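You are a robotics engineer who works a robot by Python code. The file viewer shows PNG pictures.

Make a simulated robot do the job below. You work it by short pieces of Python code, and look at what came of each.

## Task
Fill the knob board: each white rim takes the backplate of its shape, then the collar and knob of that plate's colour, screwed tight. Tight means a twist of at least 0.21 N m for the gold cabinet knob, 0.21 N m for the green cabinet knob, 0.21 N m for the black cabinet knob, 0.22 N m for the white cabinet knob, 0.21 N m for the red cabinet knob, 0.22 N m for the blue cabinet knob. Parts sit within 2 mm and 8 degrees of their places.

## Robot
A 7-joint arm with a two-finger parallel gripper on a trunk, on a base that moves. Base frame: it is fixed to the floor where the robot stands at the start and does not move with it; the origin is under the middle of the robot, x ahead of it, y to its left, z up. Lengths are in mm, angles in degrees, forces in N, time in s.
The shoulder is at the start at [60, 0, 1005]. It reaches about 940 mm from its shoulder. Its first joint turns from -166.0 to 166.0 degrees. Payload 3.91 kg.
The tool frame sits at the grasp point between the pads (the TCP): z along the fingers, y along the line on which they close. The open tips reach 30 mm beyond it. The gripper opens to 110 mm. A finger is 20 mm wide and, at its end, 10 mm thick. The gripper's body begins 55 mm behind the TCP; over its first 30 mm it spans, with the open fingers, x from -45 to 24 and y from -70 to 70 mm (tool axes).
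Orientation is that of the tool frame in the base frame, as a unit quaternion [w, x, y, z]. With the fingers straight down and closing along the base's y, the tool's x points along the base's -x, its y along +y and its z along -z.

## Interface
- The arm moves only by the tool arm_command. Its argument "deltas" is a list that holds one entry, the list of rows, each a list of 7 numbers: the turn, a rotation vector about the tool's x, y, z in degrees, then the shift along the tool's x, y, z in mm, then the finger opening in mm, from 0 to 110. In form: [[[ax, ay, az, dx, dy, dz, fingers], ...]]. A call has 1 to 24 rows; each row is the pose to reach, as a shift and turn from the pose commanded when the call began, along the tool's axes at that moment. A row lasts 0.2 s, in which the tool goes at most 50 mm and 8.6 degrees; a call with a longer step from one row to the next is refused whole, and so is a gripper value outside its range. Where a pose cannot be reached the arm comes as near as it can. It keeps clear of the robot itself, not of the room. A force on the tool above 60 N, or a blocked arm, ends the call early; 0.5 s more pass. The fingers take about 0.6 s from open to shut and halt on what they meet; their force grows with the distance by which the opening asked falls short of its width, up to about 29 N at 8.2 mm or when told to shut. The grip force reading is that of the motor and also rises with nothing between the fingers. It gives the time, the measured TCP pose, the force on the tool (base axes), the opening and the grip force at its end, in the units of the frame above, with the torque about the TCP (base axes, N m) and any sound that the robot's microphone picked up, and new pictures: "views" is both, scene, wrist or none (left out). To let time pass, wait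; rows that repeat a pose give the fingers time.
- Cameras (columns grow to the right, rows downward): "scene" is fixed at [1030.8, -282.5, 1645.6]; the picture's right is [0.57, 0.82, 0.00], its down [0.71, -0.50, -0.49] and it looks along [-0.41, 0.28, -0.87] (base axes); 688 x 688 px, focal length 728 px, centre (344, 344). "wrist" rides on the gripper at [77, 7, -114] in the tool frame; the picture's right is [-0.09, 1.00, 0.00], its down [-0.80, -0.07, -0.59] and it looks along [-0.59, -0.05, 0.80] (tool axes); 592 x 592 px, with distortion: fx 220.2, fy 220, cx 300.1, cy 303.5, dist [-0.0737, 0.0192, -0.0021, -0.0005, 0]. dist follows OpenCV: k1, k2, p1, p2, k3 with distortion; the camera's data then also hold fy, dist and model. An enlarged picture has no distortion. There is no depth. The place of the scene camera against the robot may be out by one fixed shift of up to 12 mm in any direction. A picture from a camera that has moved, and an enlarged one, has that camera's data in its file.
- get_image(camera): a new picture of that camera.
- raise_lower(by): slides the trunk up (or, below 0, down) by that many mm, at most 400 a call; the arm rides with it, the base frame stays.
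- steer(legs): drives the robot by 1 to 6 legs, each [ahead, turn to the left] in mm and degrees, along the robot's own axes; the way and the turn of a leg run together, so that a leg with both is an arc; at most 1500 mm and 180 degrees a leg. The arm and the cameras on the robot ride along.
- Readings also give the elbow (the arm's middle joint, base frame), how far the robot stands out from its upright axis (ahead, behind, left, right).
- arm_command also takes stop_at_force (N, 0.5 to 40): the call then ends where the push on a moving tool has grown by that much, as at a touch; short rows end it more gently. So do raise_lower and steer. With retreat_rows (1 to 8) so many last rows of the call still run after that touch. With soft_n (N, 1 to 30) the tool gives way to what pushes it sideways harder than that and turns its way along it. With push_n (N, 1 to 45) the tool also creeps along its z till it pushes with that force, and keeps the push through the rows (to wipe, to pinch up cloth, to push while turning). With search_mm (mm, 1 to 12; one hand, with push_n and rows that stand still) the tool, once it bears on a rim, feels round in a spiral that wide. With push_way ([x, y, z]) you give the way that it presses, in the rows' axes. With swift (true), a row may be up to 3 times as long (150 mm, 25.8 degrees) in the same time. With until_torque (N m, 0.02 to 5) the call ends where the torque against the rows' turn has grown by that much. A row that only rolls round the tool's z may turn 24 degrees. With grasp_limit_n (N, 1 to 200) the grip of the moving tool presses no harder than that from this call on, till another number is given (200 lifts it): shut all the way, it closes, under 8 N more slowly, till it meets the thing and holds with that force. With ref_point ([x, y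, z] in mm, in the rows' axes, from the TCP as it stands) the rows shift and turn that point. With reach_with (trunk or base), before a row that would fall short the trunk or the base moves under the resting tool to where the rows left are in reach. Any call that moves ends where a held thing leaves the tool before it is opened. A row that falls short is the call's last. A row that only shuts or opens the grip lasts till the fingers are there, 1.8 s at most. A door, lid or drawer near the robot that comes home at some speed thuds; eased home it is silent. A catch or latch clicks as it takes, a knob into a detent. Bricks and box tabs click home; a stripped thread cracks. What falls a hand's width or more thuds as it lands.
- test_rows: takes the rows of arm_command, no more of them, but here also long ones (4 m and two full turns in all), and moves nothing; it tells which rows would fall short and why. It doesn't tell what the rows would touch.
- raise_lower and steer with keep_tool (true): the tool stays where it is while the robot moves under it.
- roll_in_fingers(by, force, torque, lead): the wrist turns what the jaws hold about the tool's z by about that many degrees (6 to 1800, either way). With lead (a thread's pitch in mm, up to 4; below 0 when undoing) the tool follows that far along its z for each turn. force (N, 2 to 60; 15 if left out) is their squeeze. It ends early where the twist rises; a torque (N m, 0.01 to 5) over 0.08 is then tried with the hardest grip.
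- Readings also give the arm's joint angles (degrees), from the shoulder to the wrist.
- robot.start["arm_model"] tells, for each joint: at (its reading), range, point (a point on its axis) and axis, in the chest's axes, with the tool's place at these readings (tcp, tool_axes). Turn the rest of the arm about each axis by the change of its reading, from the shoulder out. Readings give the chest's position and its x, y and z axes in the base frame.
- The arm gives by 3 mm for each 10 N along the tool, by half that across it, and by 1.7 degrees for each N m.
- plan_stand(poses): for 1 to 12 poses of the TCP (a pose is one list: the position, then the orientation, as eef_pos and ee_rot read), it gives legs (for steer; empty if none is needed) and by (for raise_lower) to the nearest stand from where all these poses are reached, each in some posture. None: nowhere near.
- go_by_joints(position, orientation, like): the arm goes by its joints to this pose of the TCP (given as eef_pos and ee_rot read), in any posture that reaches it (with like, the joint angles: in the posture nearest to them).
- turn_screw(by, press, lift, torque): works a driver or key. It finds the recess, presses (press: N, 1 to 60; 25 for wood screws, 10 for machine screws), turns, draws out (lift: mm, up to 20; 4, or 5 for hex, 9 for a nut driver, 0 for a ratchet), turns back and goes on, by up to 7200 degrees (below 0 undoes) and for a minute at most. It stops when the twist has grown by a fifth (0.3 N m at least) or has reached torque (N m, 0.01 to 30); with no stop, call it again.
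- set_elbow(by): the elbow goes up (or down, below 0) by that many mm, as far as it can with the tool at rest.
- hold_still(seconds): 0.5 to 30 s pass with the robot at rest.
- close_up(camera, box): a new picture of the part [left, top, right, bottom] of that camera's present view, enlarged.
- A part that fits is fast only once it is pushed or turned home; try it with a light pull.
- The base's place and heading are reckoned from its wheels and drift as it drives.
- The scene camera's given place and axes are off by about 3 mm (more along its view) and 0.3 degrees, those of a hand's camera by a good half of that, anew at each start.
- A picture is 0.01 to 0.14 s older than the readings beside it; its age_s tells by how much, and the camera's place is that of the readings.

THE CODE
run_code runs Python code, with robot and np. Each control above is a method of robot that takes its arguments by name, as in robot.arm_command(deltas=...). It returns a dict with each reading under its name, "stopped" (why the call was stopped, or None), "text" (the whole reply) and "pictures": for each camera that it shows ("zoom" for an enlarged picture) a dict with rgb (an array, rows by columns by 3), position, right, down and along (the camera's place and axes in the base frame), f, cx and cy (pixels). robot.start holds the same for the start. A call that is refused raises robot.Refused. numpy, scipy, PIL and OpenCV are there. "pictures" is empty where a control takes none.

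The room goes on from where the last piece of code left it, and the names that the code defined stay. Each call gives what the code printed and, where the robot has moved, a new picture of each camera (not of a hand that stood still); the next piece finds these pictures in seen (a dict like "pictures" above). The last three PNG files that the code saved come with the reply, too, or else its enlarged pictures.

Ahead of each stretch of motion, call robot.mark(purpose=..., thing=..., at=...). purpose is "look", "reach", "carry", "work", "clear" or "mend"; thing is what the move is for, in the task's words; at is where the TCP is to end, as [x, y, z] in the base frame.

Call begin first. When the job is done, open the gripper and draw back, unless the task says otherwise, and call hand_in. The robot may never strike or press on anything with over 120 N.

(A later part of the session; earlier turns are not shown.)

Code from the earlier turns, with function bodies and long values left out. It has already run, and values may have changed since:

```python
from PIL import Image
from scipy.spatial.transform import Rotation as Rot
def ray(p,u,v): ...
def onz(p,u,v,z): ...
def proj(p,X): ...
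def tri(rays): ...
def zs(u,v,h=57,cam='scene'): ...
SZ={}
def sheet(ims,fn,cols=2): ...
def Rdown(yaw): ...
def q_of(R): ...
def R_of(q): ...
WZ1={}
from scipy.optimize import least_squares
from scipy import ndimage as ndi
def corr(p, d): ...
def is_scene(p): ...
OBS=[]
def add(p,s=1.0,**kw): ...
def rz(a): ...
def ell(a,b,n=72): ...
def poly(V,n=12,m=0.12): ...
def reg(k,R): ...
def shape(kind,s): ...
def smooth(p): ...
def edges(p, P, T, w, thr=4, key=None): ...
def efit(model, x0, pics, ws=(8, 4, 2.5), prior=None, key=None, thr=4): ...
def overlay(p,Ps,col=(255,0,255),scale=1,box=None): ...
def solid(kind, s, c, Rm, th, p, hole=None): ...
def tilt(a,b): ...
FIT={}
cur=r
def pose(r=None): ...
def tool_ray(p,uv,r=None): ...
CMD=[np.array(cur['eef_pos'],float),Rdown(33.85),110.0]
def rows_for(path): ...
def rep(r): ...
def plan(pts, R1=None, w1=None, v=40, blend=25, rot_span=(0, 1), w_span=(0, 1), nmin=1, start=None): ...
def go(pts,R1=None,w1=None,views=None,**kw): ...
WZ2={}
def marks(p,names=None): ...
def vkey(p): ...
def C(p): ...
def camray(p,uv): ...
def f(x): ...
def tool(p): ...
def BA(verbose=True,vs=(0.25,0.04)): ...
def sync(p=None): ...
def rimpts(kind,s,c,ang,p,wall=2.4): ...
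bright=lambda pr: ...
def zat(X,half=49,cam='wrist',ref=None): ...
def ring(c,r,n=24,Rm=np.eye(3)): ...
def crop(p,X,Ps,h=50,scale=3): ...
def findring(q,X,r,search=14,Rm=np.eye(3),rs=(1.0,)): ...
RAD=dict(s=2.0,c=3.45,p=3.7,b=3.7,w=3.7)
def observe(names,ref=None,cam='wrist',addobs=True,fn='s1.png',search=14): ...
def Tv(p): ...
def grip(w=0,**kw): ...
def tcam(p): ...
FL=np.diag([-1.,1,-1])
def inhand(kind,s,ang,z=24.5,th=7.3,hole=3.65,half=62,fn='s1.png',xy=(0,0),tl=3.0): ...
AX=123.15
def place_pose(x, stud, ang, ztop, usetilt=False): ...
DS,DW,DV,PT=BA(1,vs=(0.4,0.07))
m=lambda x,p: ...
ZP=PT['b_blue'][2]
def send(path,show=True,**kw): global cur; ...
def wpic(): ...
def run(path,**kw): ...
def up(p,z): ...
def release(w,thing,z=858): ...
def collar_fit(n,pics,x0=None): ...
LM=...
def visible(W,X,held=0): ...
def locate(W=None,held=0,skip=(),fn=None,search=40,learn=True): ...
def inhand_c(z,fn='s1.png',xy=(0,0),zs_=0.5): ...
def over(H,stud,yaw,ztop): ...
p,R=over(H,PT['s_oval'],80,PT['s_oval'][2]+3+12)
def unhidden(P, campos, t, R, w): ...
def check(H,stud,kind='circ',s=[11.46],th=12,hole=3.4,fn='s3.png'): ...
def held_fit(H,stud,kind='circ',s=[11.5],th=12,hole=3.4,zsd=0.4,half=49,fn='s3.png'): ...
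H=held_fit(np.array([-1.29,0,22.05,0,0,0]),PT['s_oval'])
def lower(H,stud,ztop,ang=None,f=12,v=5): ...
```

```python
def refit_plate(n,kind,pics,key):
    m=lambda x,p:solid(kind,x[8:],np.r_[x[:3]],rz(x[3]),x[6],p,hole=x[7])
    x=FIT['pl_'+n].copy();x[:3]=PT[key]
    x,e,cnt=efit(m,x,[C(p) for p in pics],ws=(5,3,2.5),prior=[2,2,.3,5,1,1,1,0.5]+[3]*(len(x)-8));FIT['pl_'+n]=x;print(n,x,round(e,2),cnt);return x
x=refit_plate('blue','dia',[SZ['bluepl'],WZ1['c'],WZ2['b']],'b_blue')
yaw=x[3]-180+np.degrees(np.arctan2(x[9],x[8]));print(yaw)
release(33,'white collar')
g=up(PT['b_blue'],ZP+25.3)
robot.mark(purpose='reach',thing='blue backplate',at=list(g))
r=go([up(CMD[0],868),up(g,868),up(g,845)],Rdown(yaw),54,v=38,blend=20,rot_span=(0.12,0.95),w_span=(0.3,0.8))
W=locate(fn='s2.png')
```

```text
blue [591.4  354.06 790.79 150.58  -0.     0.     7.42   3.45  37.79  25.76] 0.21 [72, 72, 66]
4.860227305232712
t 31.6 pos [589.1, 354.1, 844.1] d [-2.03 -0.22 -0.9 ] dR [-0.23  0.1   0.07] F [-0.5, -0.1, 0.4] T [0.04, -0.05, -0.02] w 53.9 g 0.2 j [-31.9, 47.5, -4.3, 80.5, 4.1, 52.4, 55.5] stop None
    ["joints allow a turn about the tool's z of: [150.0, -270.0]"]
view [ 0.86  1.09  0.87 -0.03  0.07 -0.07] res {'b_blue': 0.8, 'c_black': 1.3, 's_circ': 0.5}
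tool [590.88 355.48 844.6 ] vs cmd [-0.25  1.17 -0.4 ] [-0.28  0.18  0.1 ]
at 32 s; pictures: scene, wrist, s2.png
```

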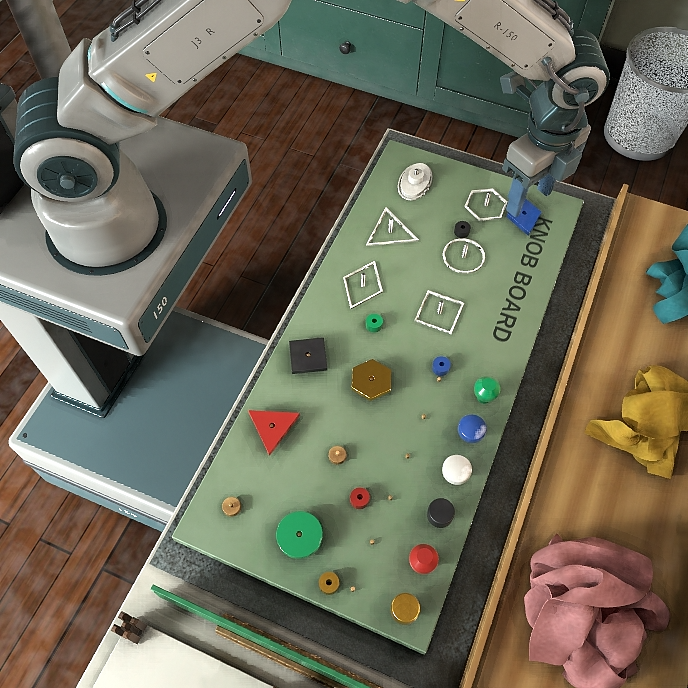

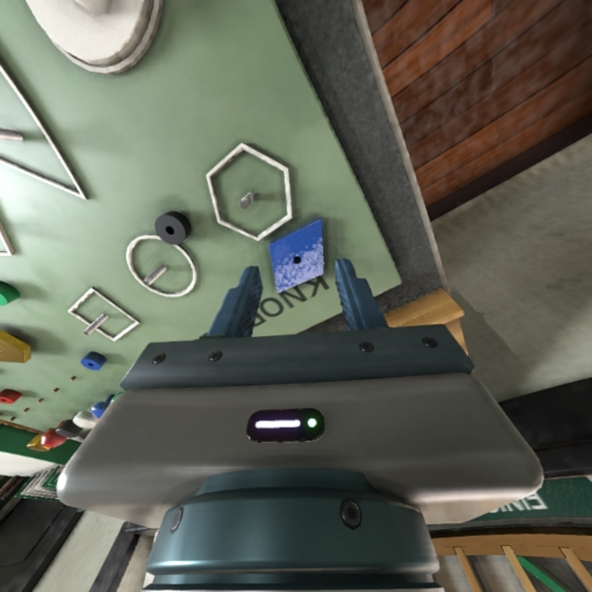

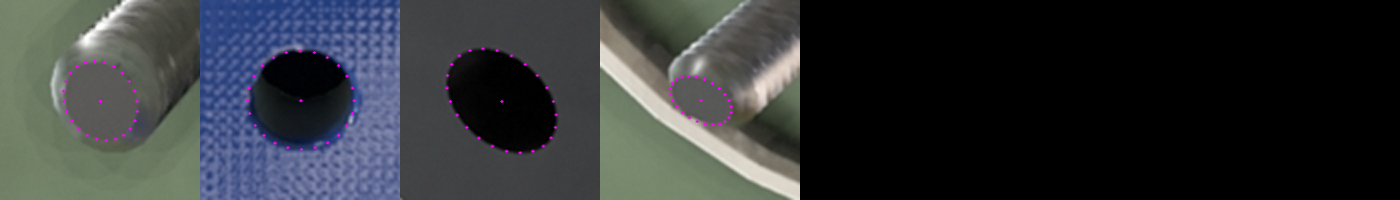

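```python
def pick(g,R,key,v=14,held=0):
    path=plan([g],R,None,v=v,nmin=3,rot_span=(0,0.7));send(path,show=False)
    W=locate();Hh=CMD[1].inv().apply(PT[key]-CMD[0]);print('part in tool',Hh);LM.discard(key)
    return Hh
Hh=pick(g,Rdown(yaw),'b_blue')
assert abs(Hh[2]-25.3)<1.2 and np.hypot(*Hh[:2])<2.5
r=grip(0)
H=np.array([Hh[0],0,Hh[2],FIT['pl_blue'][3]-yaw-180,0,0])
SB=list(FIT['pl_blue'][8:])
H=held_fit(H,PT['b_blue'],'dia',SB,7.6,3.55,half=62,fn=None)
p,R=place_pose(H,PT['s_dia'],AX-180,PT['s_dia'][2]+4+8);print(p,R.as_euler('zyx',degrees=True))
robot.mark(purpose='carry',thing='blue backplate',at=list(p-[0,0,32]))
r=go([up(CMD[0],870),up(p,870),p],R,v=40,blend=20,rot_span=(0.15,0.9))
W=locate(held=38,fn='s2.png')
H=held_fit(H,PT['s_dia'],'dia',SB,7.6,3.55,half=62)
```

```text
view [ 1.96  0.28  0.8  -0.    0.07 -0.12] res {'b_blue': 1.5, 'c_black': 0.8, 's_circ': 0.6}
tool [591.73 354.32 815.4 ] vs cmd [ 0.6   0.01 -0.48] [0.19 0.02 0.17]
part in tool [ 0.6  -0.04 24.82]
t 33.6 pos [591.3, 353.2, 813.9] d [-0.43 -1.12 -1.5 ] dR [ 0.03 -0.01  0.02] F [0.2, -0.6, 0.4] T [0.04, -0.03, 0.03] w 42.0 g 28.6 j [-31.8, 49.7, -4.2, 81.7, 4.2, 48.5, 55.3] stop None
    ['mean force: [0.26, 0.14, 0.27]', "joints allow a turn about the tool's z of: [150.0, -270.0]"]
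moved in hand by [-0.73 -0.04  0.  ]
held [  0.27   0.09  24.51 -34.2 ] 0.39 [50, 15] hole-stud [0.31 0.16 0.3 ] axis -29.18
[562.09  81.83 847.24] [-157.35    0.    180.  ]
t 36.5 pos [560.8, 81.5, 847.2] d [-1.29 -0.33 -0.04] dR [-0.04 -0.22  0.16] F [-0.8, 0.1, -0.6] T [-0.02, 0.0, -0.01] w 42.0 g 29.0 j [-24.9, 20.9, -12.5, 133.0, 9.2, 26.8, 61.4] stop None
    ["joints allow a turn about the tool's z of: [160.0, -310.0]"]
view [ 1.24 -1.06  0.71  0.04 -0.02 -0.02] res {'s_tri': 1.0, 's_circ': 0.9, 'c_black': 0.3}
tool [560.95  81.53 847.67] vs cmd [-1.14 -0.3   0.43] [-0.14 -0.24  0.15]
held [  0.25  -0.03  24.64 -34.4 ] 0.27 [53, 39] hole-stud [-1.07 -0.47 12.3 ] axis -56.89
at 36 s; pictures: scene, wrist, s2.png, s3.png
```

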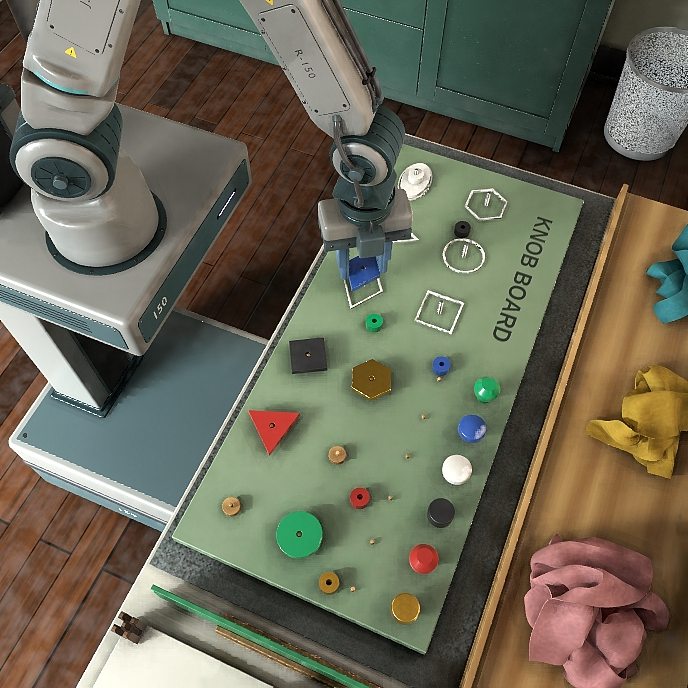

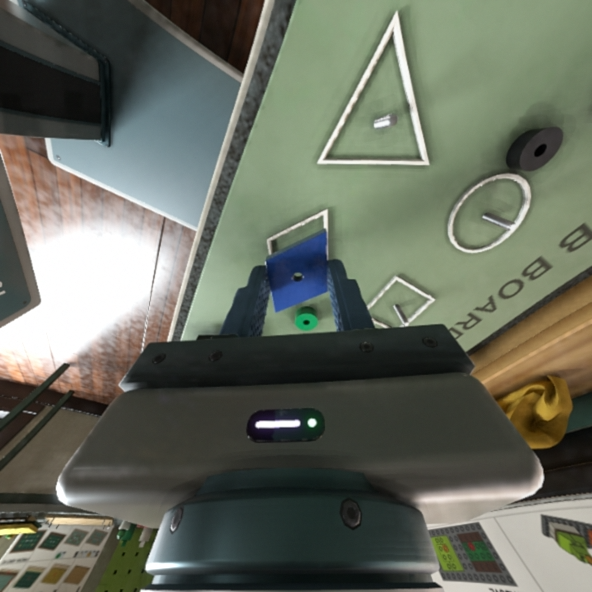

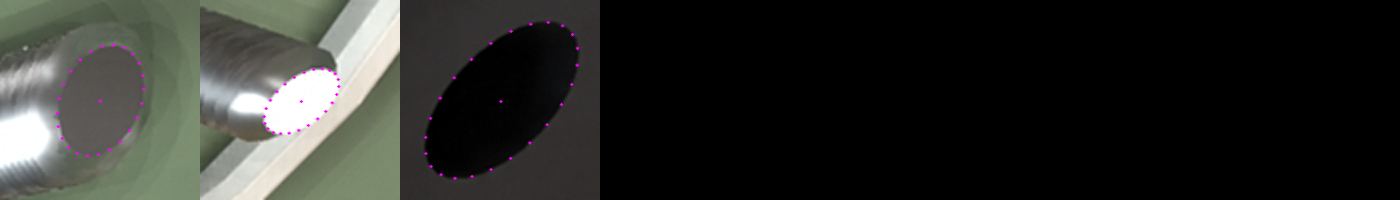

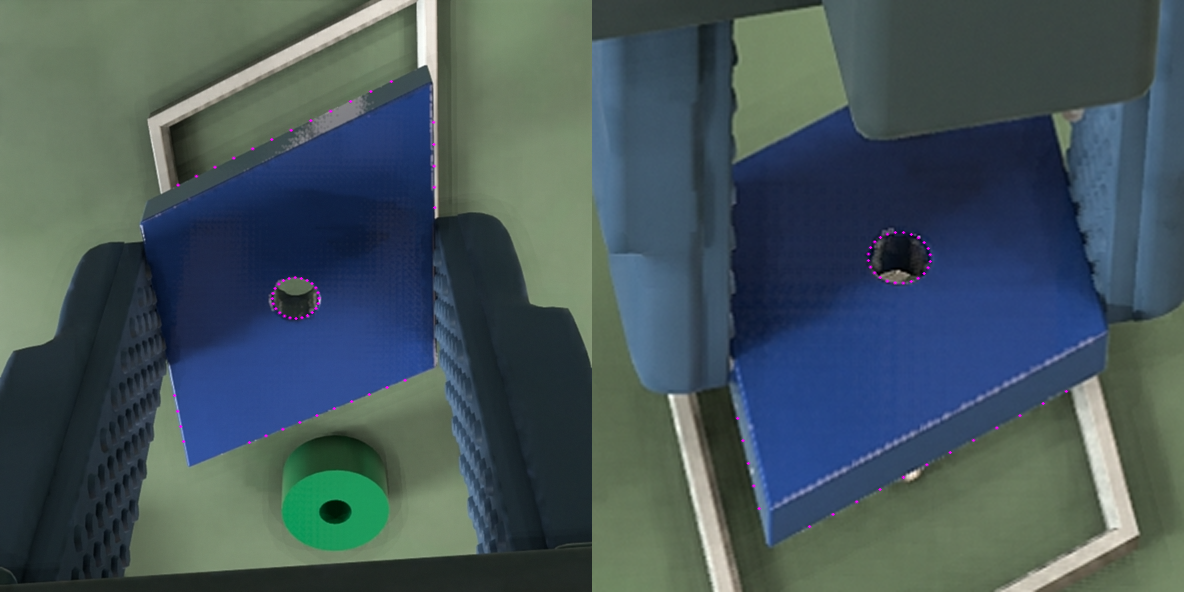

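```python
import time
t0=time.time();old=dict(PT)
DS,DW,DV,PT=BA(0,vs=(0.7,0.08));print(time.time()-t0,DS,DW);print({n:PT[n]-old[n] for n in PT if n[0]=='s'})
CMD[0],CMD[1]=Tv(W);ZP=PT['b_blue'][2];print(ZP,PT['r_sq0'],PT['s_dia'])
H=held_fit(H,PT['s_dia'],'dia',SB,7.6,3.55,half=62,fn=None)
def zseat(H): return max(ZP,PT['r_sq0'][2]+30.4-H[2])
r=lower(H,PT['s_dia'],zseat(H),AX-180)
W=locate(held=38)
sheet([zs(298,277,62,'wrist')['rgb'],zat(PT['s_dia']-[0,0,18],57,'scene')['rgb']],'s1.png')
```

```text
4.291509389877319 [18.91 -4.52  9.7   0.07 -0.69 -1.21] [ 0.97 -1.86 -0.1   0.02  0.13 -0.05]
{'s_circ': array([-0.96, -0.38,  0.72]), 's_dia': array([-0.55, -0.23,  0.72]), 's_hex': array([-1.03, -0.72,  0.72]), 's_oval': array([-0.74, -0.77,  0.72]), 's_sq': array([-0.84, -0.08,  0.72]), 's_tri': array([-0.67, -0.48,  0.72])}
791.4897017807764 [620.2  152.51 786.2 ] [561.32  81.8  811.44]
held [  0.56   0.46  24.47 -34.33] 0.38 [55, 40] hole-stud [-1.05 -0.46 12.25] axis -56.83
t 38.7 pos [561.1, 81.7, 815.8] d [-0.57  0.54 -0.8 ] dR [ 0.07  0.34 -0.44] F [-1.8, -1.6, 1.2] T [-0.01, -0.03, 0.02] w 42.0 g 29.4 j [-22.3, 25.7, -9.9, 133.1, 12.3, 22.0, 58.7] stop None
    ["joints allow a turn about the tool's z of: [160.0, -310.0]"]
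too few landmarks ['s_tri', 's_circ']
at 39 s; pictures: scene, wrist, s1.png
```

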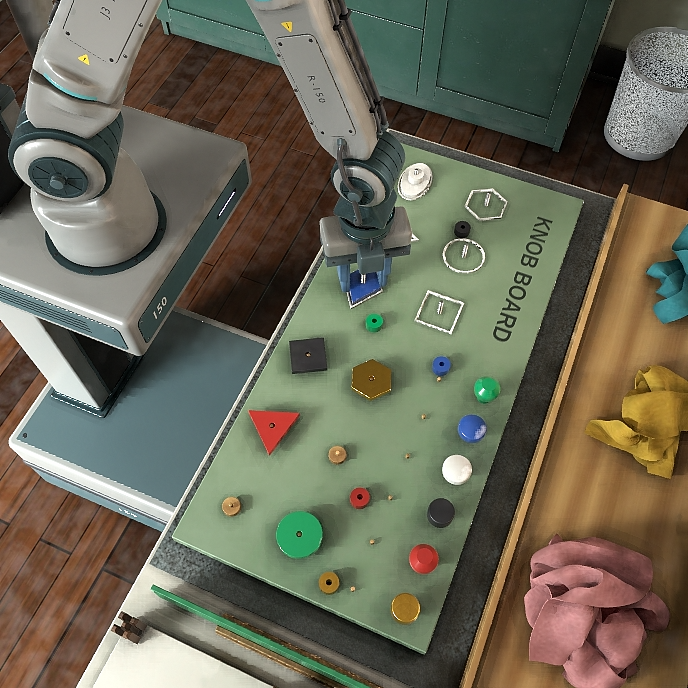

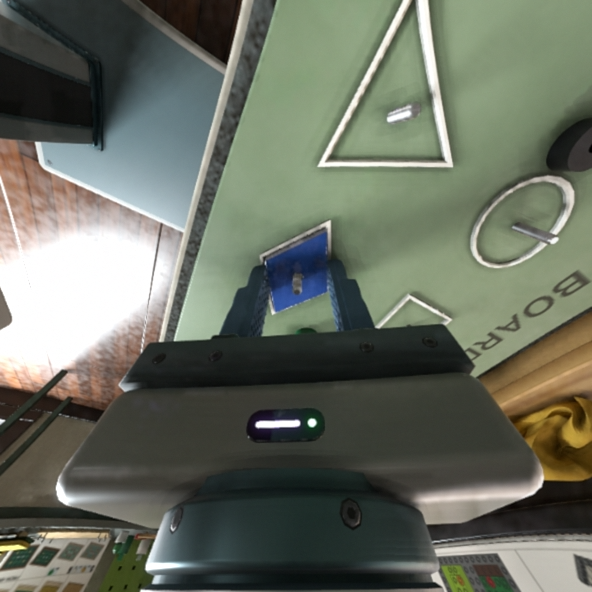

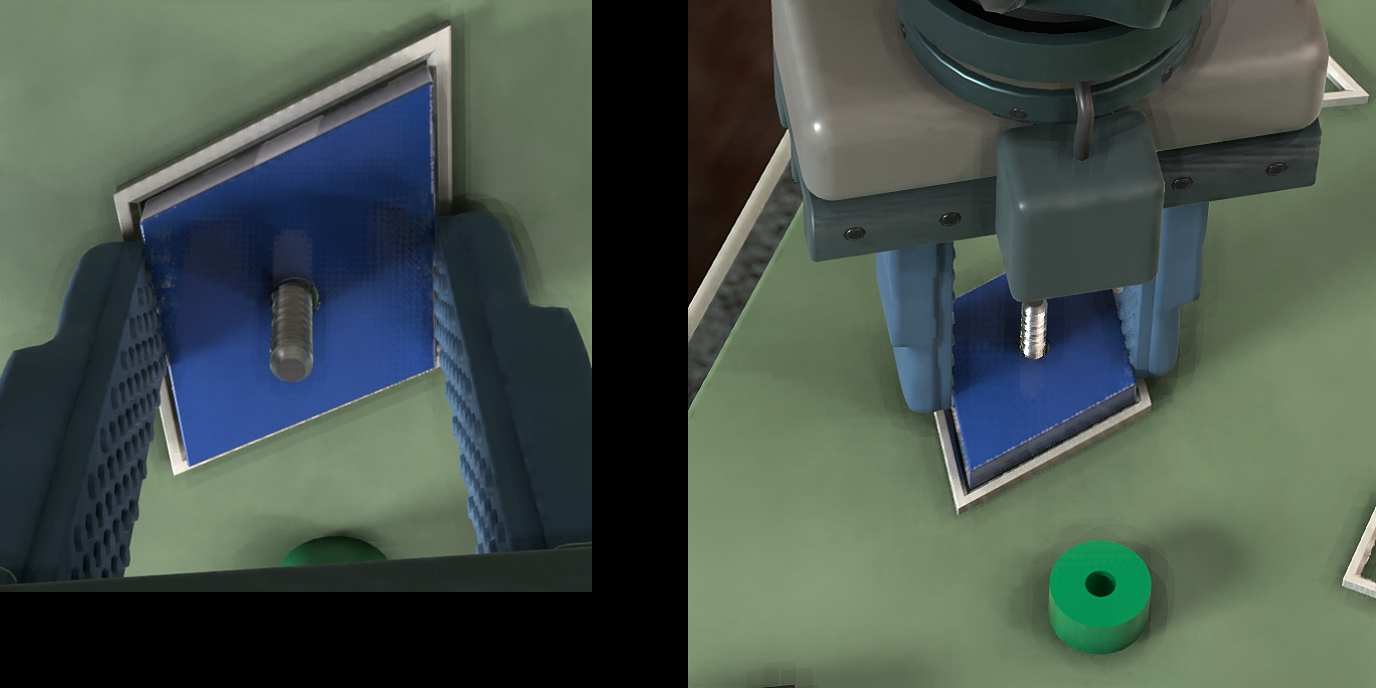

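```python
DWF=np.array([0.57,-1.73,-0.02,-0.01,0.08,0.08])
from scipy.sparse import lil_matrix
def BA(verbose=0,vs=(0.7,0.08)):
    names=sorted({o[0] for o in OBS});groups=sorted({n[0] for n in names})
    views=sorted({vkey(o[1]) for o in OBS if not is_scene(o[1])});nv=len(views);k=6+6*nv
    X0=np.array([PT[n] for n in names]);z0=[np.mean([X0[i,2] for i,n in enumerate(names) if n[0]==g]) for g in groups]
    vi=[-1 if is_scene(o[1]) else views.index(vkey(o[1])) for o in OBS]
    def un(x):
        z=dict(zip(groups,x[k:k+len(groups)]));xy=x[k+len(groups):].reshape(-1,2)
        return x[:6],x[6:k].reshape(-1,6),{n:np.r_[xy[i],z[n[0]]] for i,n in enumerate(names)}
    def f(x):
        ds,dv,P=un(x);res=[];cache={}
        for (n,p,uv,s),j in zip(OBS,vi):
            if id(p) not in cache: cache[id(p)]=corr(p,ds if j<0 else DWF+dv[j])
            res+=list((proj(cache[id(p)],P[n])[0]-uv)/s)
        return np.r_[res,ds[:3]/15,ds[3:]/1.0,(dv/np.repeat(vs,3)).ravel()]
    sol=least_squares(f,np.r_[DS,np.concatenate([DV.get(v,np.zeros(6))+DW-DWF for v in views]),z0,X0[:,:2].ravel()],max_nfev=4)
    ds,dv,P=un(sol.x);print('BA rms',np.sqrt(np.mean(sol.fun[:2*len(OBS)]**2)).round(2))
    return ds,DWF.copy(),dict(zip(views,dv)),{**PT,**P}
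old=dict(PT);DS,DW,DV,PT=BA();sh=np.mean([PT[n]-old[n] for n in PT if n[0]=='s'],0);print(sh,{n:PT[n] for n in PT if n[0]=='s'});CMD[0]=CMD[0]+sh;ZP=PT['b_blue'][2];print(ZP)
import inspect
_loc=locate
def findring_ok(s): return s>2.0
x=refit_plate('black','sq',[SZ['blackpl'],WZ1['d']],'p_black');yaw=x[3]-45
release(51,'blue backplate')
g=PT['p_black']+[0,0,25.3]
robot.mark(purpose='reach',thing='black backplate',at=list(g))
r=go([up(CMD[0],868),up(g,868),up(g,848)],Rdown(yaw),58,v=35,blend=20,rot_span=(0.2,0.95),w_span=(0.3,0.8))
W=locate(fn='s2.png')
```

```text
BA rms 0.51
[ 0.35 -0.16  0.04] {'s_circ': array([600.32, 232.11, 811.48]), 's_dia': array([561.44,  81.63, 811.48]), 's_hex': array([542.82, 319.92, 811.48]), 's_oval': array([446.73, 257.29, 811.48]), 's_sq': array([657.65, 144.19, 811.48]), 's_tri': array([504.02, 169.39, 811.48])}
791.5638737414175
black [620.84 -46.82 798.85  18.15  -0.     0.     7.61   3.51  32.67] 0.3 [70, 57]
t 41.5 pos [620.0, -46.1, 846.6] d [-0.67  0.72 -1.4 ] dR [ 0.19  0.31 -0.22] F [-0.1, 0.0, 0.2] T [-0.01, -0.01, -0.04] w 62.9 g 0.1 j [-4.8, 18.7, -15.8, 137.7, 12.6, 24.9, 39.3] stop None
    ["joints allow a turn about the tool's z of: [190.0, -290.0]"]
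view [ 0.87  0.37 -0.17 -0.01  0.01  0.12] res {'s_dia': 0.4, 'p_black': 0.6, 'c_green': 0.4, 'c_blue': 0.7}
tool [620.46 -45.65 846.46] vs cmd [-0.21  1.16 -1.54] [ 0.26  0.19 -0.29]
at 41 s; pictures: scene, wrist, s2.png
```

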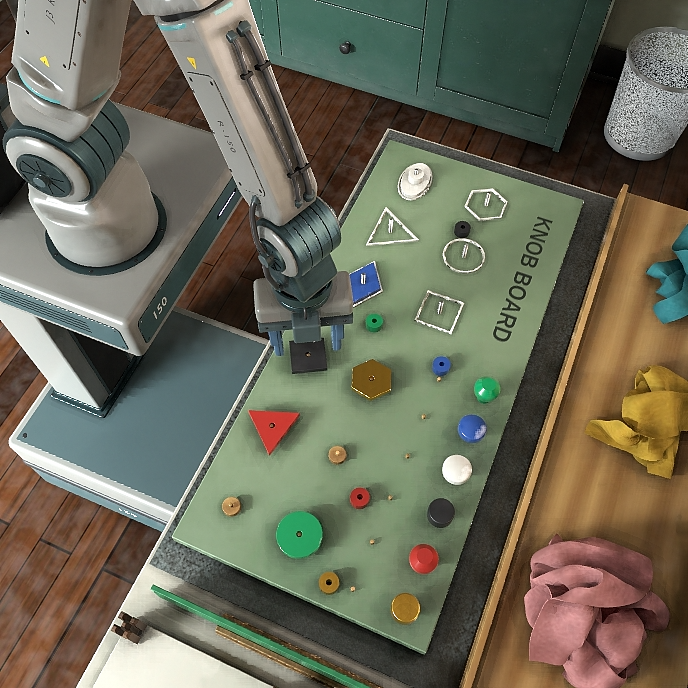

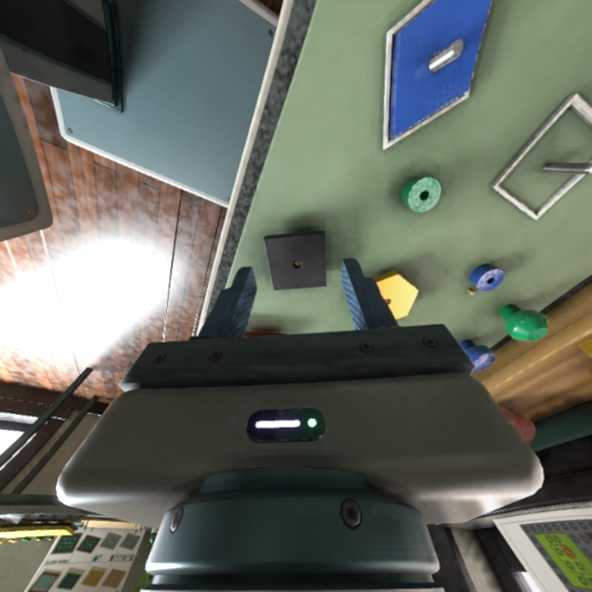

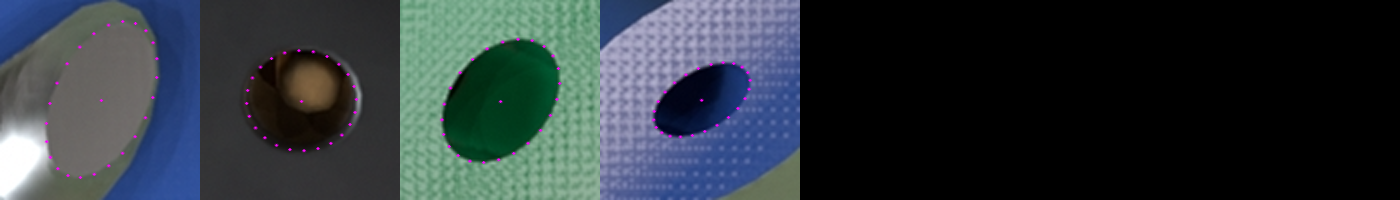

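```python
_plan=plan
def plan(pts,R1=None,w1=None,**k):
    w0=(k.get('start') or CMD)[2];path=_plan(pts,R1,w1,**k)
    return [(p,R,w0 if abs(w-w0)<1e-9 else w1) for p,R,w in path]
def plate_pick_carry(n,kind,key,yaw,g,stud,ang_in,ang_dst,held,depth=25.3):
    global H,W,SP
    SP=list(FIT['pl_'+n][8:])
    Hh=pick(g,Rdown(yaw),key)
    assert abs(Hh[2]-depth)<1.3,Hh
    r=grip(0)
    H=np.array([Hh[0],Hh[1] if kind=='tri' else 0,Hh[2],ang_in,0,0])
    H=held_fit(H,PT[key],kind,SP,7.6,3.55,half=62,fn='s1.png')
    p,R=place_pose(H,PT[stud],ang_dst,PT[stud][2]+4+8)
    robot.mark(purpose='carry',thing=n+' backplate',at=list(p-[0,0,32]))
    r=go([up(CMD[0],872),up(p,872),p],R,v=40,blend=20,rot_span=(0.15,0.9))
    W=locate(held=held,fn='s2.png')
    H=held_fit(H,PT[stud],kind,SP,7.6,3.55,half=62)
plate_pick_carry('black','sq','p_black',yaw,g,'s_sq',45,AX-45,33)
```

```text
view [ 0.48  0.16 -0.4  -0.01  0.03  0.11] res {'p_black': 0.8, 'c_green': 0.1, 'c_blue': 0.9}
tool [621.16 -47.6  823.71] vs cmd [ 0.5  -0.78 -0.66] [-0.06 -0.13 -0.24]
part in tool [ 0.86  0.47 24.64]
t 43.5 pos [621.1, -48.4, 823.8] d [-0.06 -0.8   0.09] dR [ 0.01 -0.09  0.27] F [0.0, -0.6, 0.9] T [-0.03, -0.03, 0.03] w 46.5 g 29.2 j [-3.0, 22.3, -13.9, 138.3, 14.6, 20.6, 37.2] stop None
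    ['mean force: [-0.04, -0.08, 0.23]', "joints allow a turn about the tool's z of: [190.0, -290.0]"]
held [ 0.79  0.04 24.84 45.06] 0.42 [54, 23] hole-stud [-0.12 -0.41 -0.2 ] axis 17.97
t 46.1 pos [657.0, 145.5, 846.6] d [-1.34  0.92 -1.73] dR [-0.07  0.22  0.04] F [0.0, -0.2, -0.7] T [0.0, -0.02, 0.0] w 46.5 g 29.0 j [-10.8, 31.7, -0.6, 111.2, 0.4, 37.4, 10.7] stop None
    ["joints allow a turn about the tool's z of: [210.0, -240.0]"]
view [-0.79  1.03 -0.04 -0.05 -0.   -0.05] res {'c_green': 0.7, 's_circ': 0.3, 'c_blue': 1.0, 'p_gold': 0.7, 'c_black': 0.3}
tool [657.4  144.82 847.72] vs cmd [-0.93  0.24 -0.61] [-0.26  0.22  0.09]
held [ 0.84 -0.05 24.87 44.87] 0.38 [63, 1] hole-stud [-1.02  0.02 11.37] axis 78.05
at 46 s; pictures: scene, wrist, s1.png, s2.png, s3.png
```

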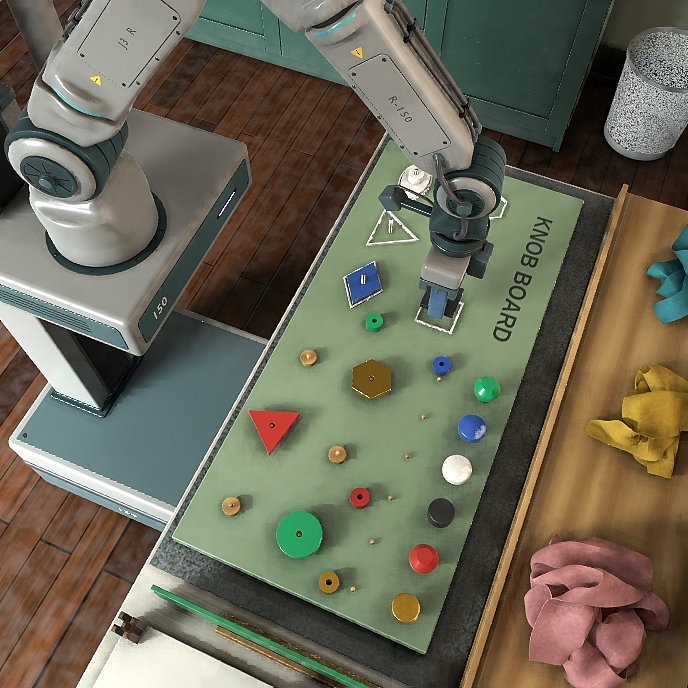

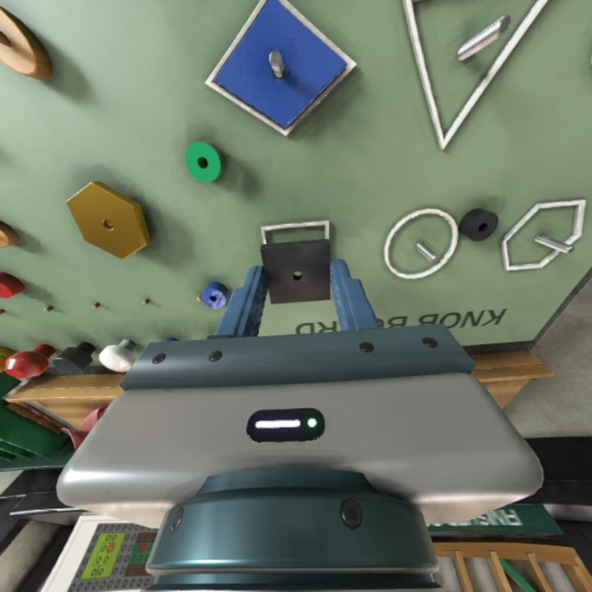

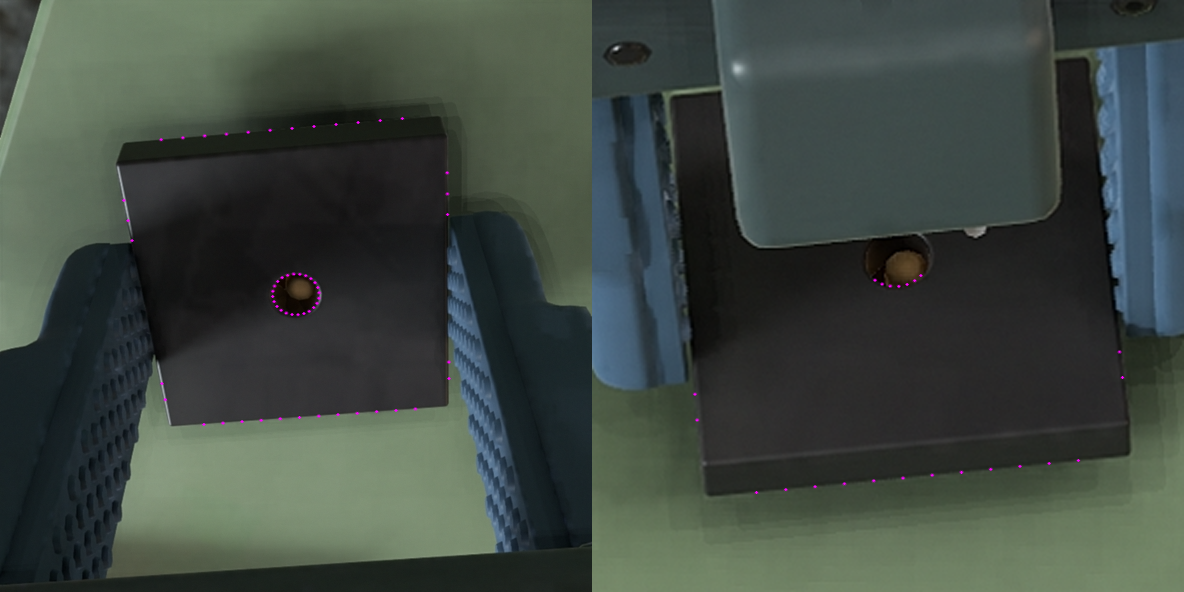

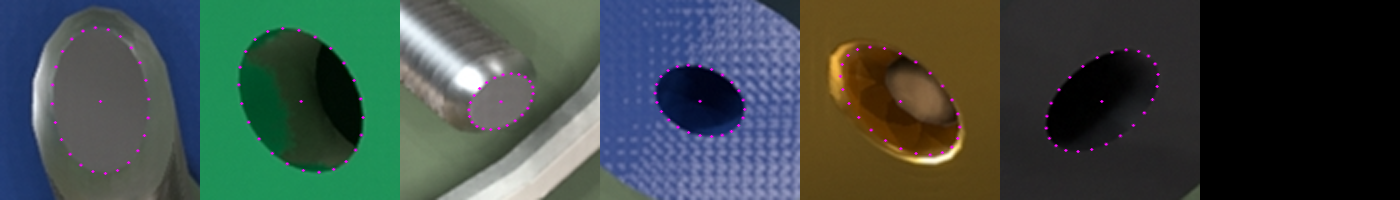

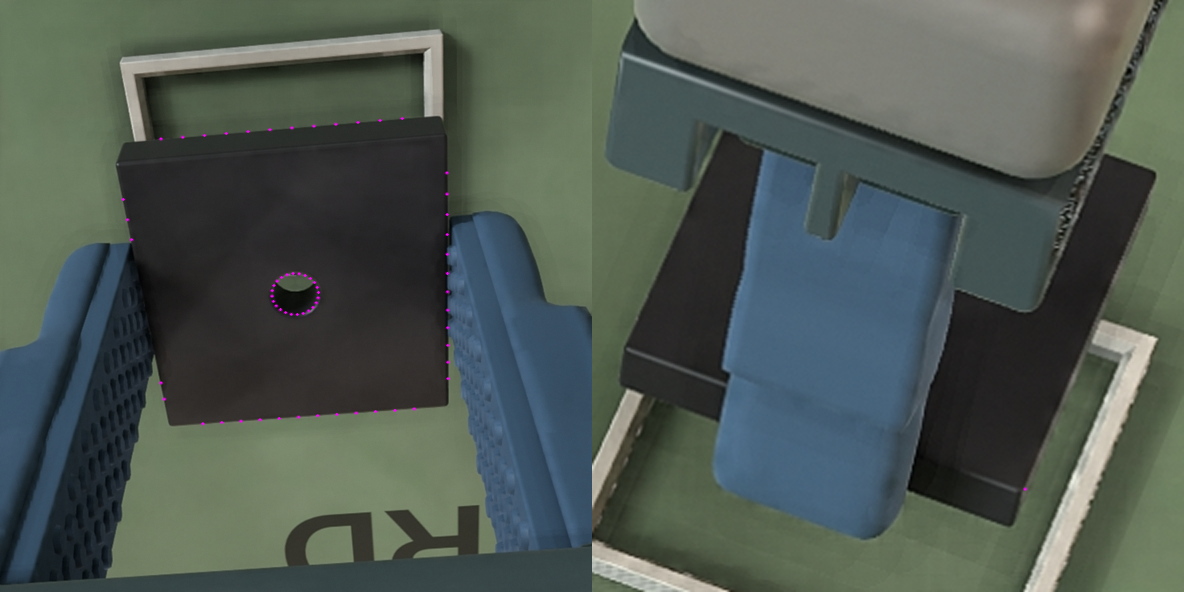

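```python
def look(stud,half=62,dz=18): sheet([zs(298,277,half,'wrist')['rgb'],zat(PT[stud]-[0,0,dz],57,'scene')['rgb'][48:640,48:640]],'s1.png')
r=lower(H,PT['s_sq'],zseat(H),AX-45)
W=locate(held=33);look('s_sq')
```

```text
t 48.2 pos [657.9, 143.8, 817.9] d [-0.43 -0.89  1.25] dR [ 0.18 -0.19  0.33] F [-0.2, -0.4, -1.6] T [0.02, -0.02, -0.01] w 46.5 g 28.8 j [-10.5, 35.0, -0.4, 111.9, 0.5, 32.9, 10.1] stop None
    ["joints allow a turn about the tool's z of: [210.0, -240.0]"]
view [ 0.25  0.51 -1.48 -0.05  0.18  0.  ] res {'c_green': 0.7, 's_circ': 0.5, 'c_blue': 2.0, 'p_gold': 1.5, 'c_black': 0.5}
tool [657.93 144.3  817.21] vs cmd [-0.4  -0.39  0.56] [ 0.26 -0.05  0.35]
at 48 s; pictures: scene, wrist, s1.png
```

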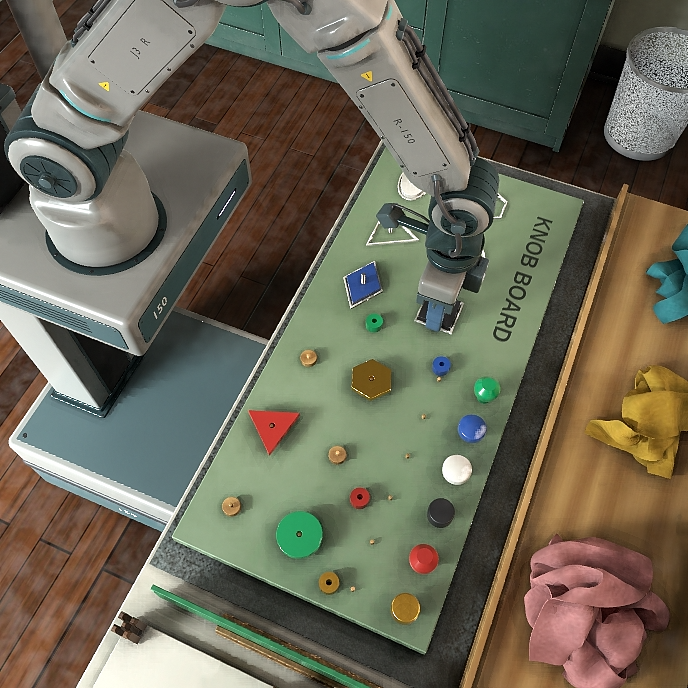

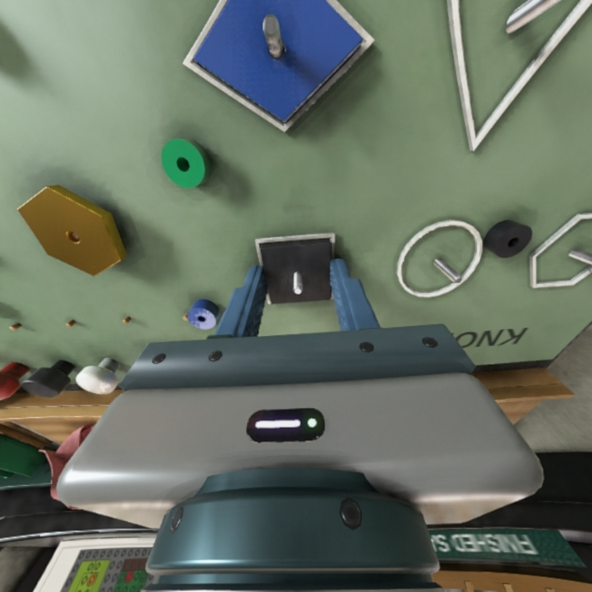

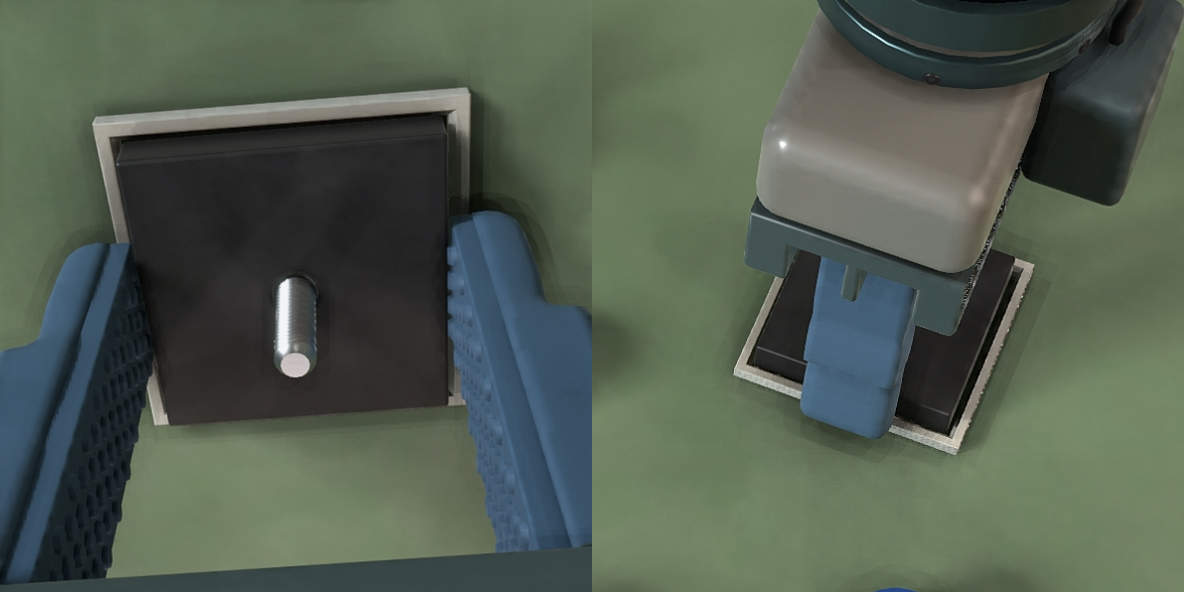

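```python
def collar_fetch(n,stud,yaw1,yaw2,zc=868,depth=23.0):
    global H,W
    key='c_'+n;g=PT[key]+[0,0,depth]
    robot.mark(purpose='reach',thing=n+' collar',at=list(g))
    r=go([up(CMD[0],zc),up(g,zc),g],Rdown(yaw1),35,v=38,blend=20,rot_span=(0.2,0.8),w_span=(0.35,0.7))
    W=locate(fn='s1.png');assert W is not None
    Hh=CMD[1].inv().apply(PT[key]-CMD[0]);print('part in tool',Hh);LM.discard(key)
    assert abs(Hh[2]-depth)<2.5 and np.hypot(*Hh[:2])<3.5
    r=grip(0)
    H=held_fit(np.array([Hh[0],0,Hh[2],0,0,0]),PT[key],fn=None,zsd=0.2)
    p,R=over(H,PT[stud],yaw2,PT[stud][2]+4+12)
    robot.mark(purpose='carry',thing=n+' collar',at=list(p-[0,0,24]))
    r=go([up(CMD[0],zc+4),up(p,zc+4),p],R,v=38,blend=20,rot_span=(0.15,0.9))
    W=locate(held=12,fn='s2.png');assert W is not None
    H=held_fit(H,PT[stud],zsd=0.2)
release(55,'black backplate')
collar_fetch('black','s_sq',33,33,depth=23.5)
```

```text
t 51.5 pos [562.5, 257.7, 818.8] d [-1.05  0.54 -0.26] dR [ 0.28 -0.15  0.24] F [-0.3, 0.2, 0.1] T [0.0, -0.02, 0.01] w 35.7 g 0.1 j [-27.0, 38.0, 0.1, 105.2, -0.1, 36.6, 28.0] stop None
    ["joints allow a turn about the tool's z of: [190.0, -250.0]"]
view [ 0.16  0.68 -0.31  0.02  0.   -0.08] res {'s_tri': 0.8, 's_oval': 0.7, 'c_black': 0.3, 's_hex': 1.3, 's_sq': 0.4}
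tool [563.52 256.83 819.37] vs cmd [-0.04 -0.33  0.31] [ 0.08 -0.14  0.09]
part in tool [-0.15  0.26 23.81]
t 52.2 pos [563.8, 257.0, 818.7] d [ 0.28  0.17 -0.67] dR [-0.19  0.1  -0.21] F [0.1, 0.5, 0.1] T [-0.01, 0.04, -0.01] w 20.6 g 29.3 j [-27.1, 38.2, 0.0, 104.8, -0.1, 37.1, 28.2] stop None
    ['mean force: [0.08, 0.11, 0.18]', "joints allow a turn about the tool's z of: [190.0, -250.0]"]
held [-0.24 -0.06 24.13 -0.  ] 0.24 [54, 0] hole-stud [ 0.26 -0.22 -0.32] axis 33.09
t 54.2 pos [657.4, 145.1, 849.0] d [-0.01  0.99 -2.61] dR [-0.17  0.19 -0.12] F [0.5, -0.1, -0.8] T [0.02, 0.02, 0.0] w 20.6 g 29.3 j [-10.8, 31.4, -0.7, 111.2, 0.6, 37.5, 10.8] stop None
    ["joints allow a turn about the tool's z of: [210.0, -240.0]"]
view [-0.96 -0.17 -1.02 -0.01  0.39  0.09] res {'c_green': 2.3, 's_circ': 9.2, 'c_blue': 2.6, 'p_gold': 1.7, 's_hex': 1.4}
tool [657.75 144.72 851.55] vs cmd [ 0.33  0.61 -0.06] [0.28 0.2  0.01]
held [-0.25 -0.05 24.15 -0.  ] 0.26 [53, 0] hole-stud [ 0.25  0.74 15.92] axis 33.01
at 54 s; pictures: scene, wrist, s1.png, s2.png, s3.png
```

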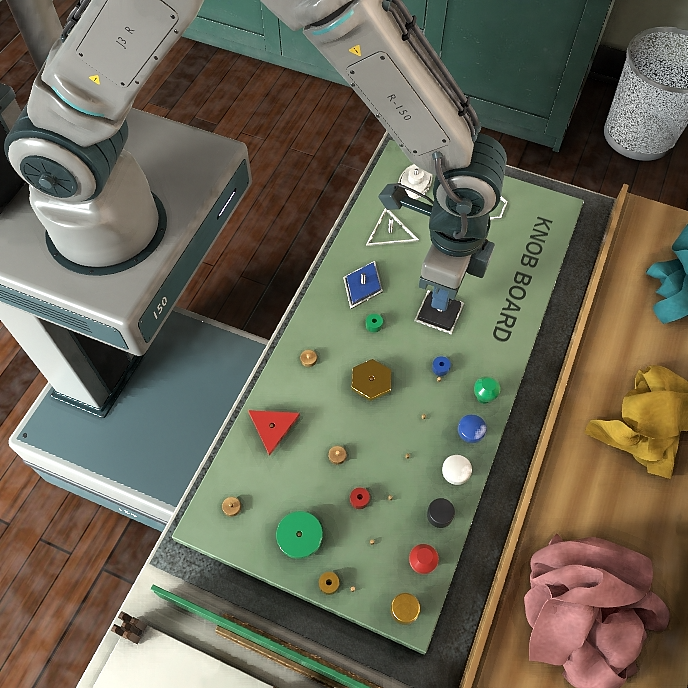

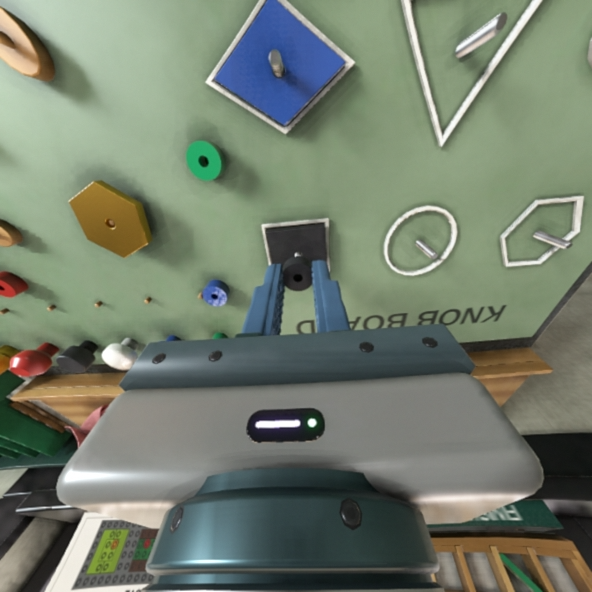

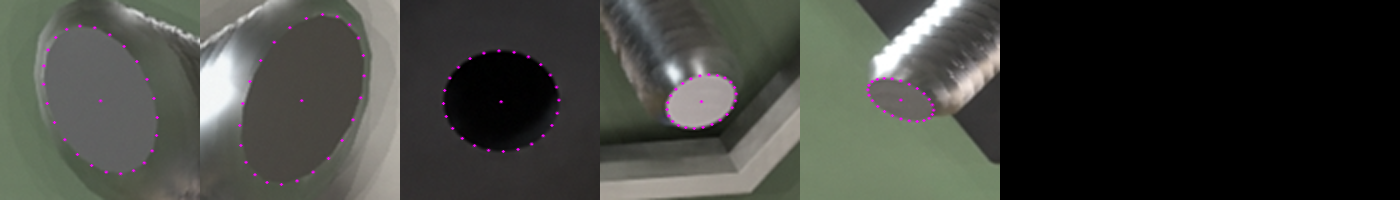

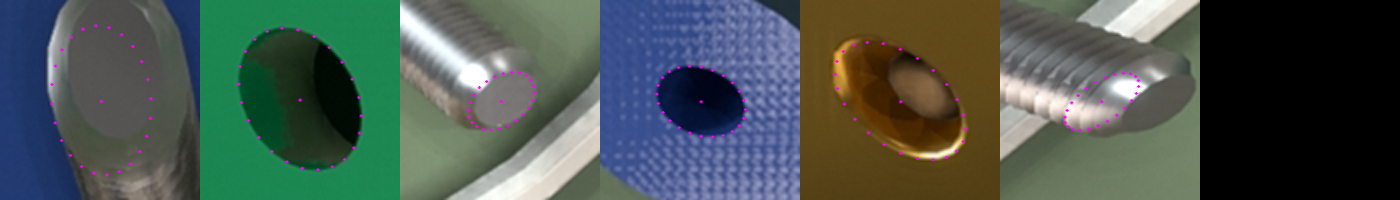

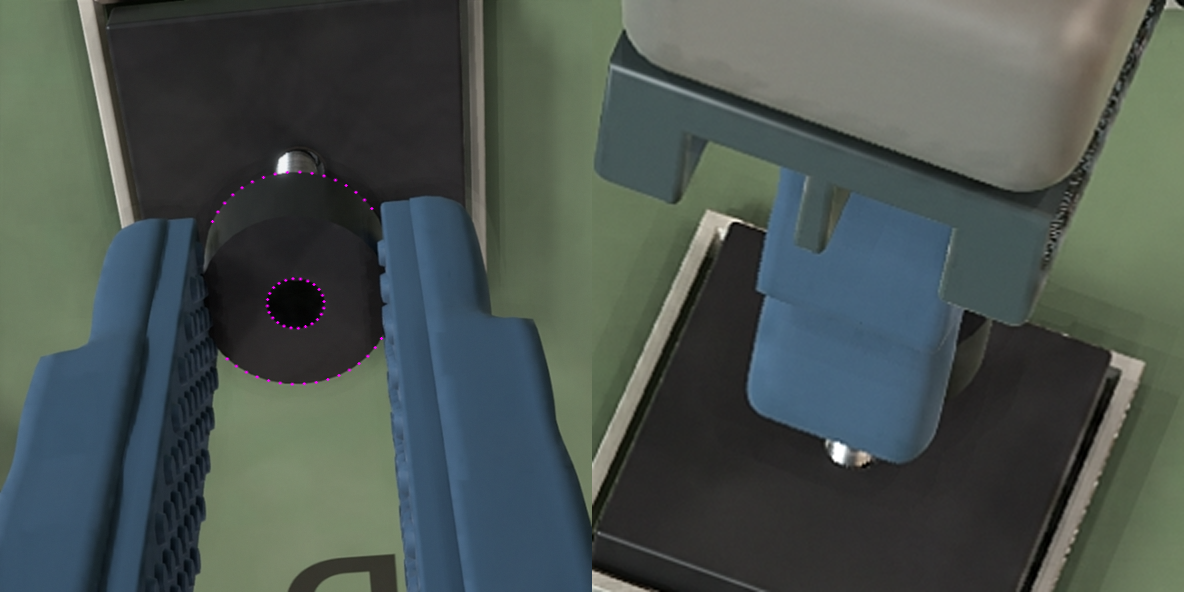

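```python
def scoremap(q,X,r,search):
    im=smooth(q);gx=ndi.sobel(im,1)/8;gy=ndi.sobel(im,0)/8
    uv=proj(q,ring(X,r,40));t=np.roll(uv,-1,0)-np.roll(uv,1,0);t/=np.linalg.norm(t,axis=1)[:,None];n=np.c_[t[:,1],-t[:,0]]
    a_=np.arange(-search,search+.1,1.0);D=np.stack(np.meshgrid(a_,a_),-1).reshape(-1,2);G=uv[None]+D[:,None]-0.5;cs=[G[...,1],G[...,0]]
    g=np.sqrt(sum((ndi.map_coordinates(gx[...,c],cs,order=1)*n[:,0]+ndi.map_coordinates(gy[...,c],cs,order=1)*n[:,1])**2 for c in range(3)))
    return np.mean(np.log1p(g/2),1).reshape(len(a_),-1)
def locate(W=None,held=0,skip=(),fn=None,search=55,learn=True):
    W=W or wpic();names=[n for n in sorted(LM) if n not in skip and visible(W,PT[n],held)]
    names=sorted(names,key=lambda n:np.linalg.norm(PT[n]-W['position']))[:7]
    if len(names)<2: print('too few landmarks',names);return None
    zz={n:zat(PT[n],ref=W) for n in names};c0=CMD[0].copy()
    a_=np.arange(-3,3.01,0.15);G=np.stack(np.meshgrid(a_,a_,a_),-1).reshape(-1,3);tot=-0.03*np.sum(G**2,1)
    for n in names:
        q=corr(zz[n],DW);sm=ndi.maximum_filter(scoremap(q,PT[n],RAD[n[0]],search),4);u0=proj(q,PT[n])[0]
        J=np.stack([proj(corr(zz[n],DW+np.eye(6)[k]),PT[n])[0]-u0 for k in range(3)]);o=G@J+search
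        tot=tot+ndi.map_coordinates(sm,[o[:,1],o[:,0]],order=1,cval=float(np.median(sm)))
    d=np.r_[G[np.argmax(tot)],0,0,0]
    for sr in (6,4):
        ob=[];ims=[]
        for n in names:
            z=zz[n];q=corr(z,DW+d);uv,s,k=findring(q,PT[n],RAD[n[0]],sr,rs=(0.95,1.0,1.05))
            if s>1.9: ob.append((n,z,uv,s))
            X=onz(q,*uv,PT[n][2]);ims.append(crop(q,X,[ring(X,RAD[n[0]]*k),X[None]],h=50,scale=2)[0])
        if len(ob)<2: print('too few landmarks',names);return None
        f=lambda d:np.r_[np.concatenate([(proj(corr(z,DW+d),PT[n])[0]-uv)/(2.5 if n[0]=='p' else 1.5) for n,z,uv,s in ob]),d[:3]/0.8,d[3:]/0.1]
        s=least_squares(f,d,loss='soft_l1');d=s.x
    res={n:round(float(np.hypot(*(proj(corr(z,DW+d),PT[n])[0]-uv))),1) for n,z,uv,_ in ob}
    print('view',d,'res',res)
    if fn: sheet(ims,fn,7)
    if np.linalg.norm(d[:3])>4 or np.linalg.norm(d[3:])>0.5: print('REJECTED');return None
    DV[vkey(W)]=d;R0=CMD[1];CMD[0],CMD[1]=Tv(W);print('tool',CMD[0],'vs cmd',CMD[0]-c0,(CMD[1]*R0.inv()).as_rotvec(degrees=True))
    if learn:
        for n,z,uv,s_ in ob:
            if res[n]<4: OBS.append((n,z,uv,2.5 if n[0]=='p' else 1.2))
    return W
OBS[:]=[o for o in OBS if vkey(o[1])!=vkey(W)];DV.pop(vkey(W))
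W=locate(held=12,fn='s2.png')
H=held_fit(H,PT['s_sq'],zsd=0.2,fn=None)
```

```text
view [-0.07 -0.41  0.16 -0.01  0.   -0.02] res {'s_dia': 1.6, 'c_green': 1.4, 's_circ': 0.4, 'c_blue': 0.8, 'p_gold': 0.4, 's_hex': 1.4}
tool [658.23 144.91 850.48] vs cmd [ 0.49  0.19 -1.08] [-0.33 -0.18 -0.14]
held [-0.26 -0.06 24.17 -0.  ] 0.25 [53, 0] hole-stud [ 0.82  0.79 14.83] axis 32.87
at 54 s; pictures: s2.png
```

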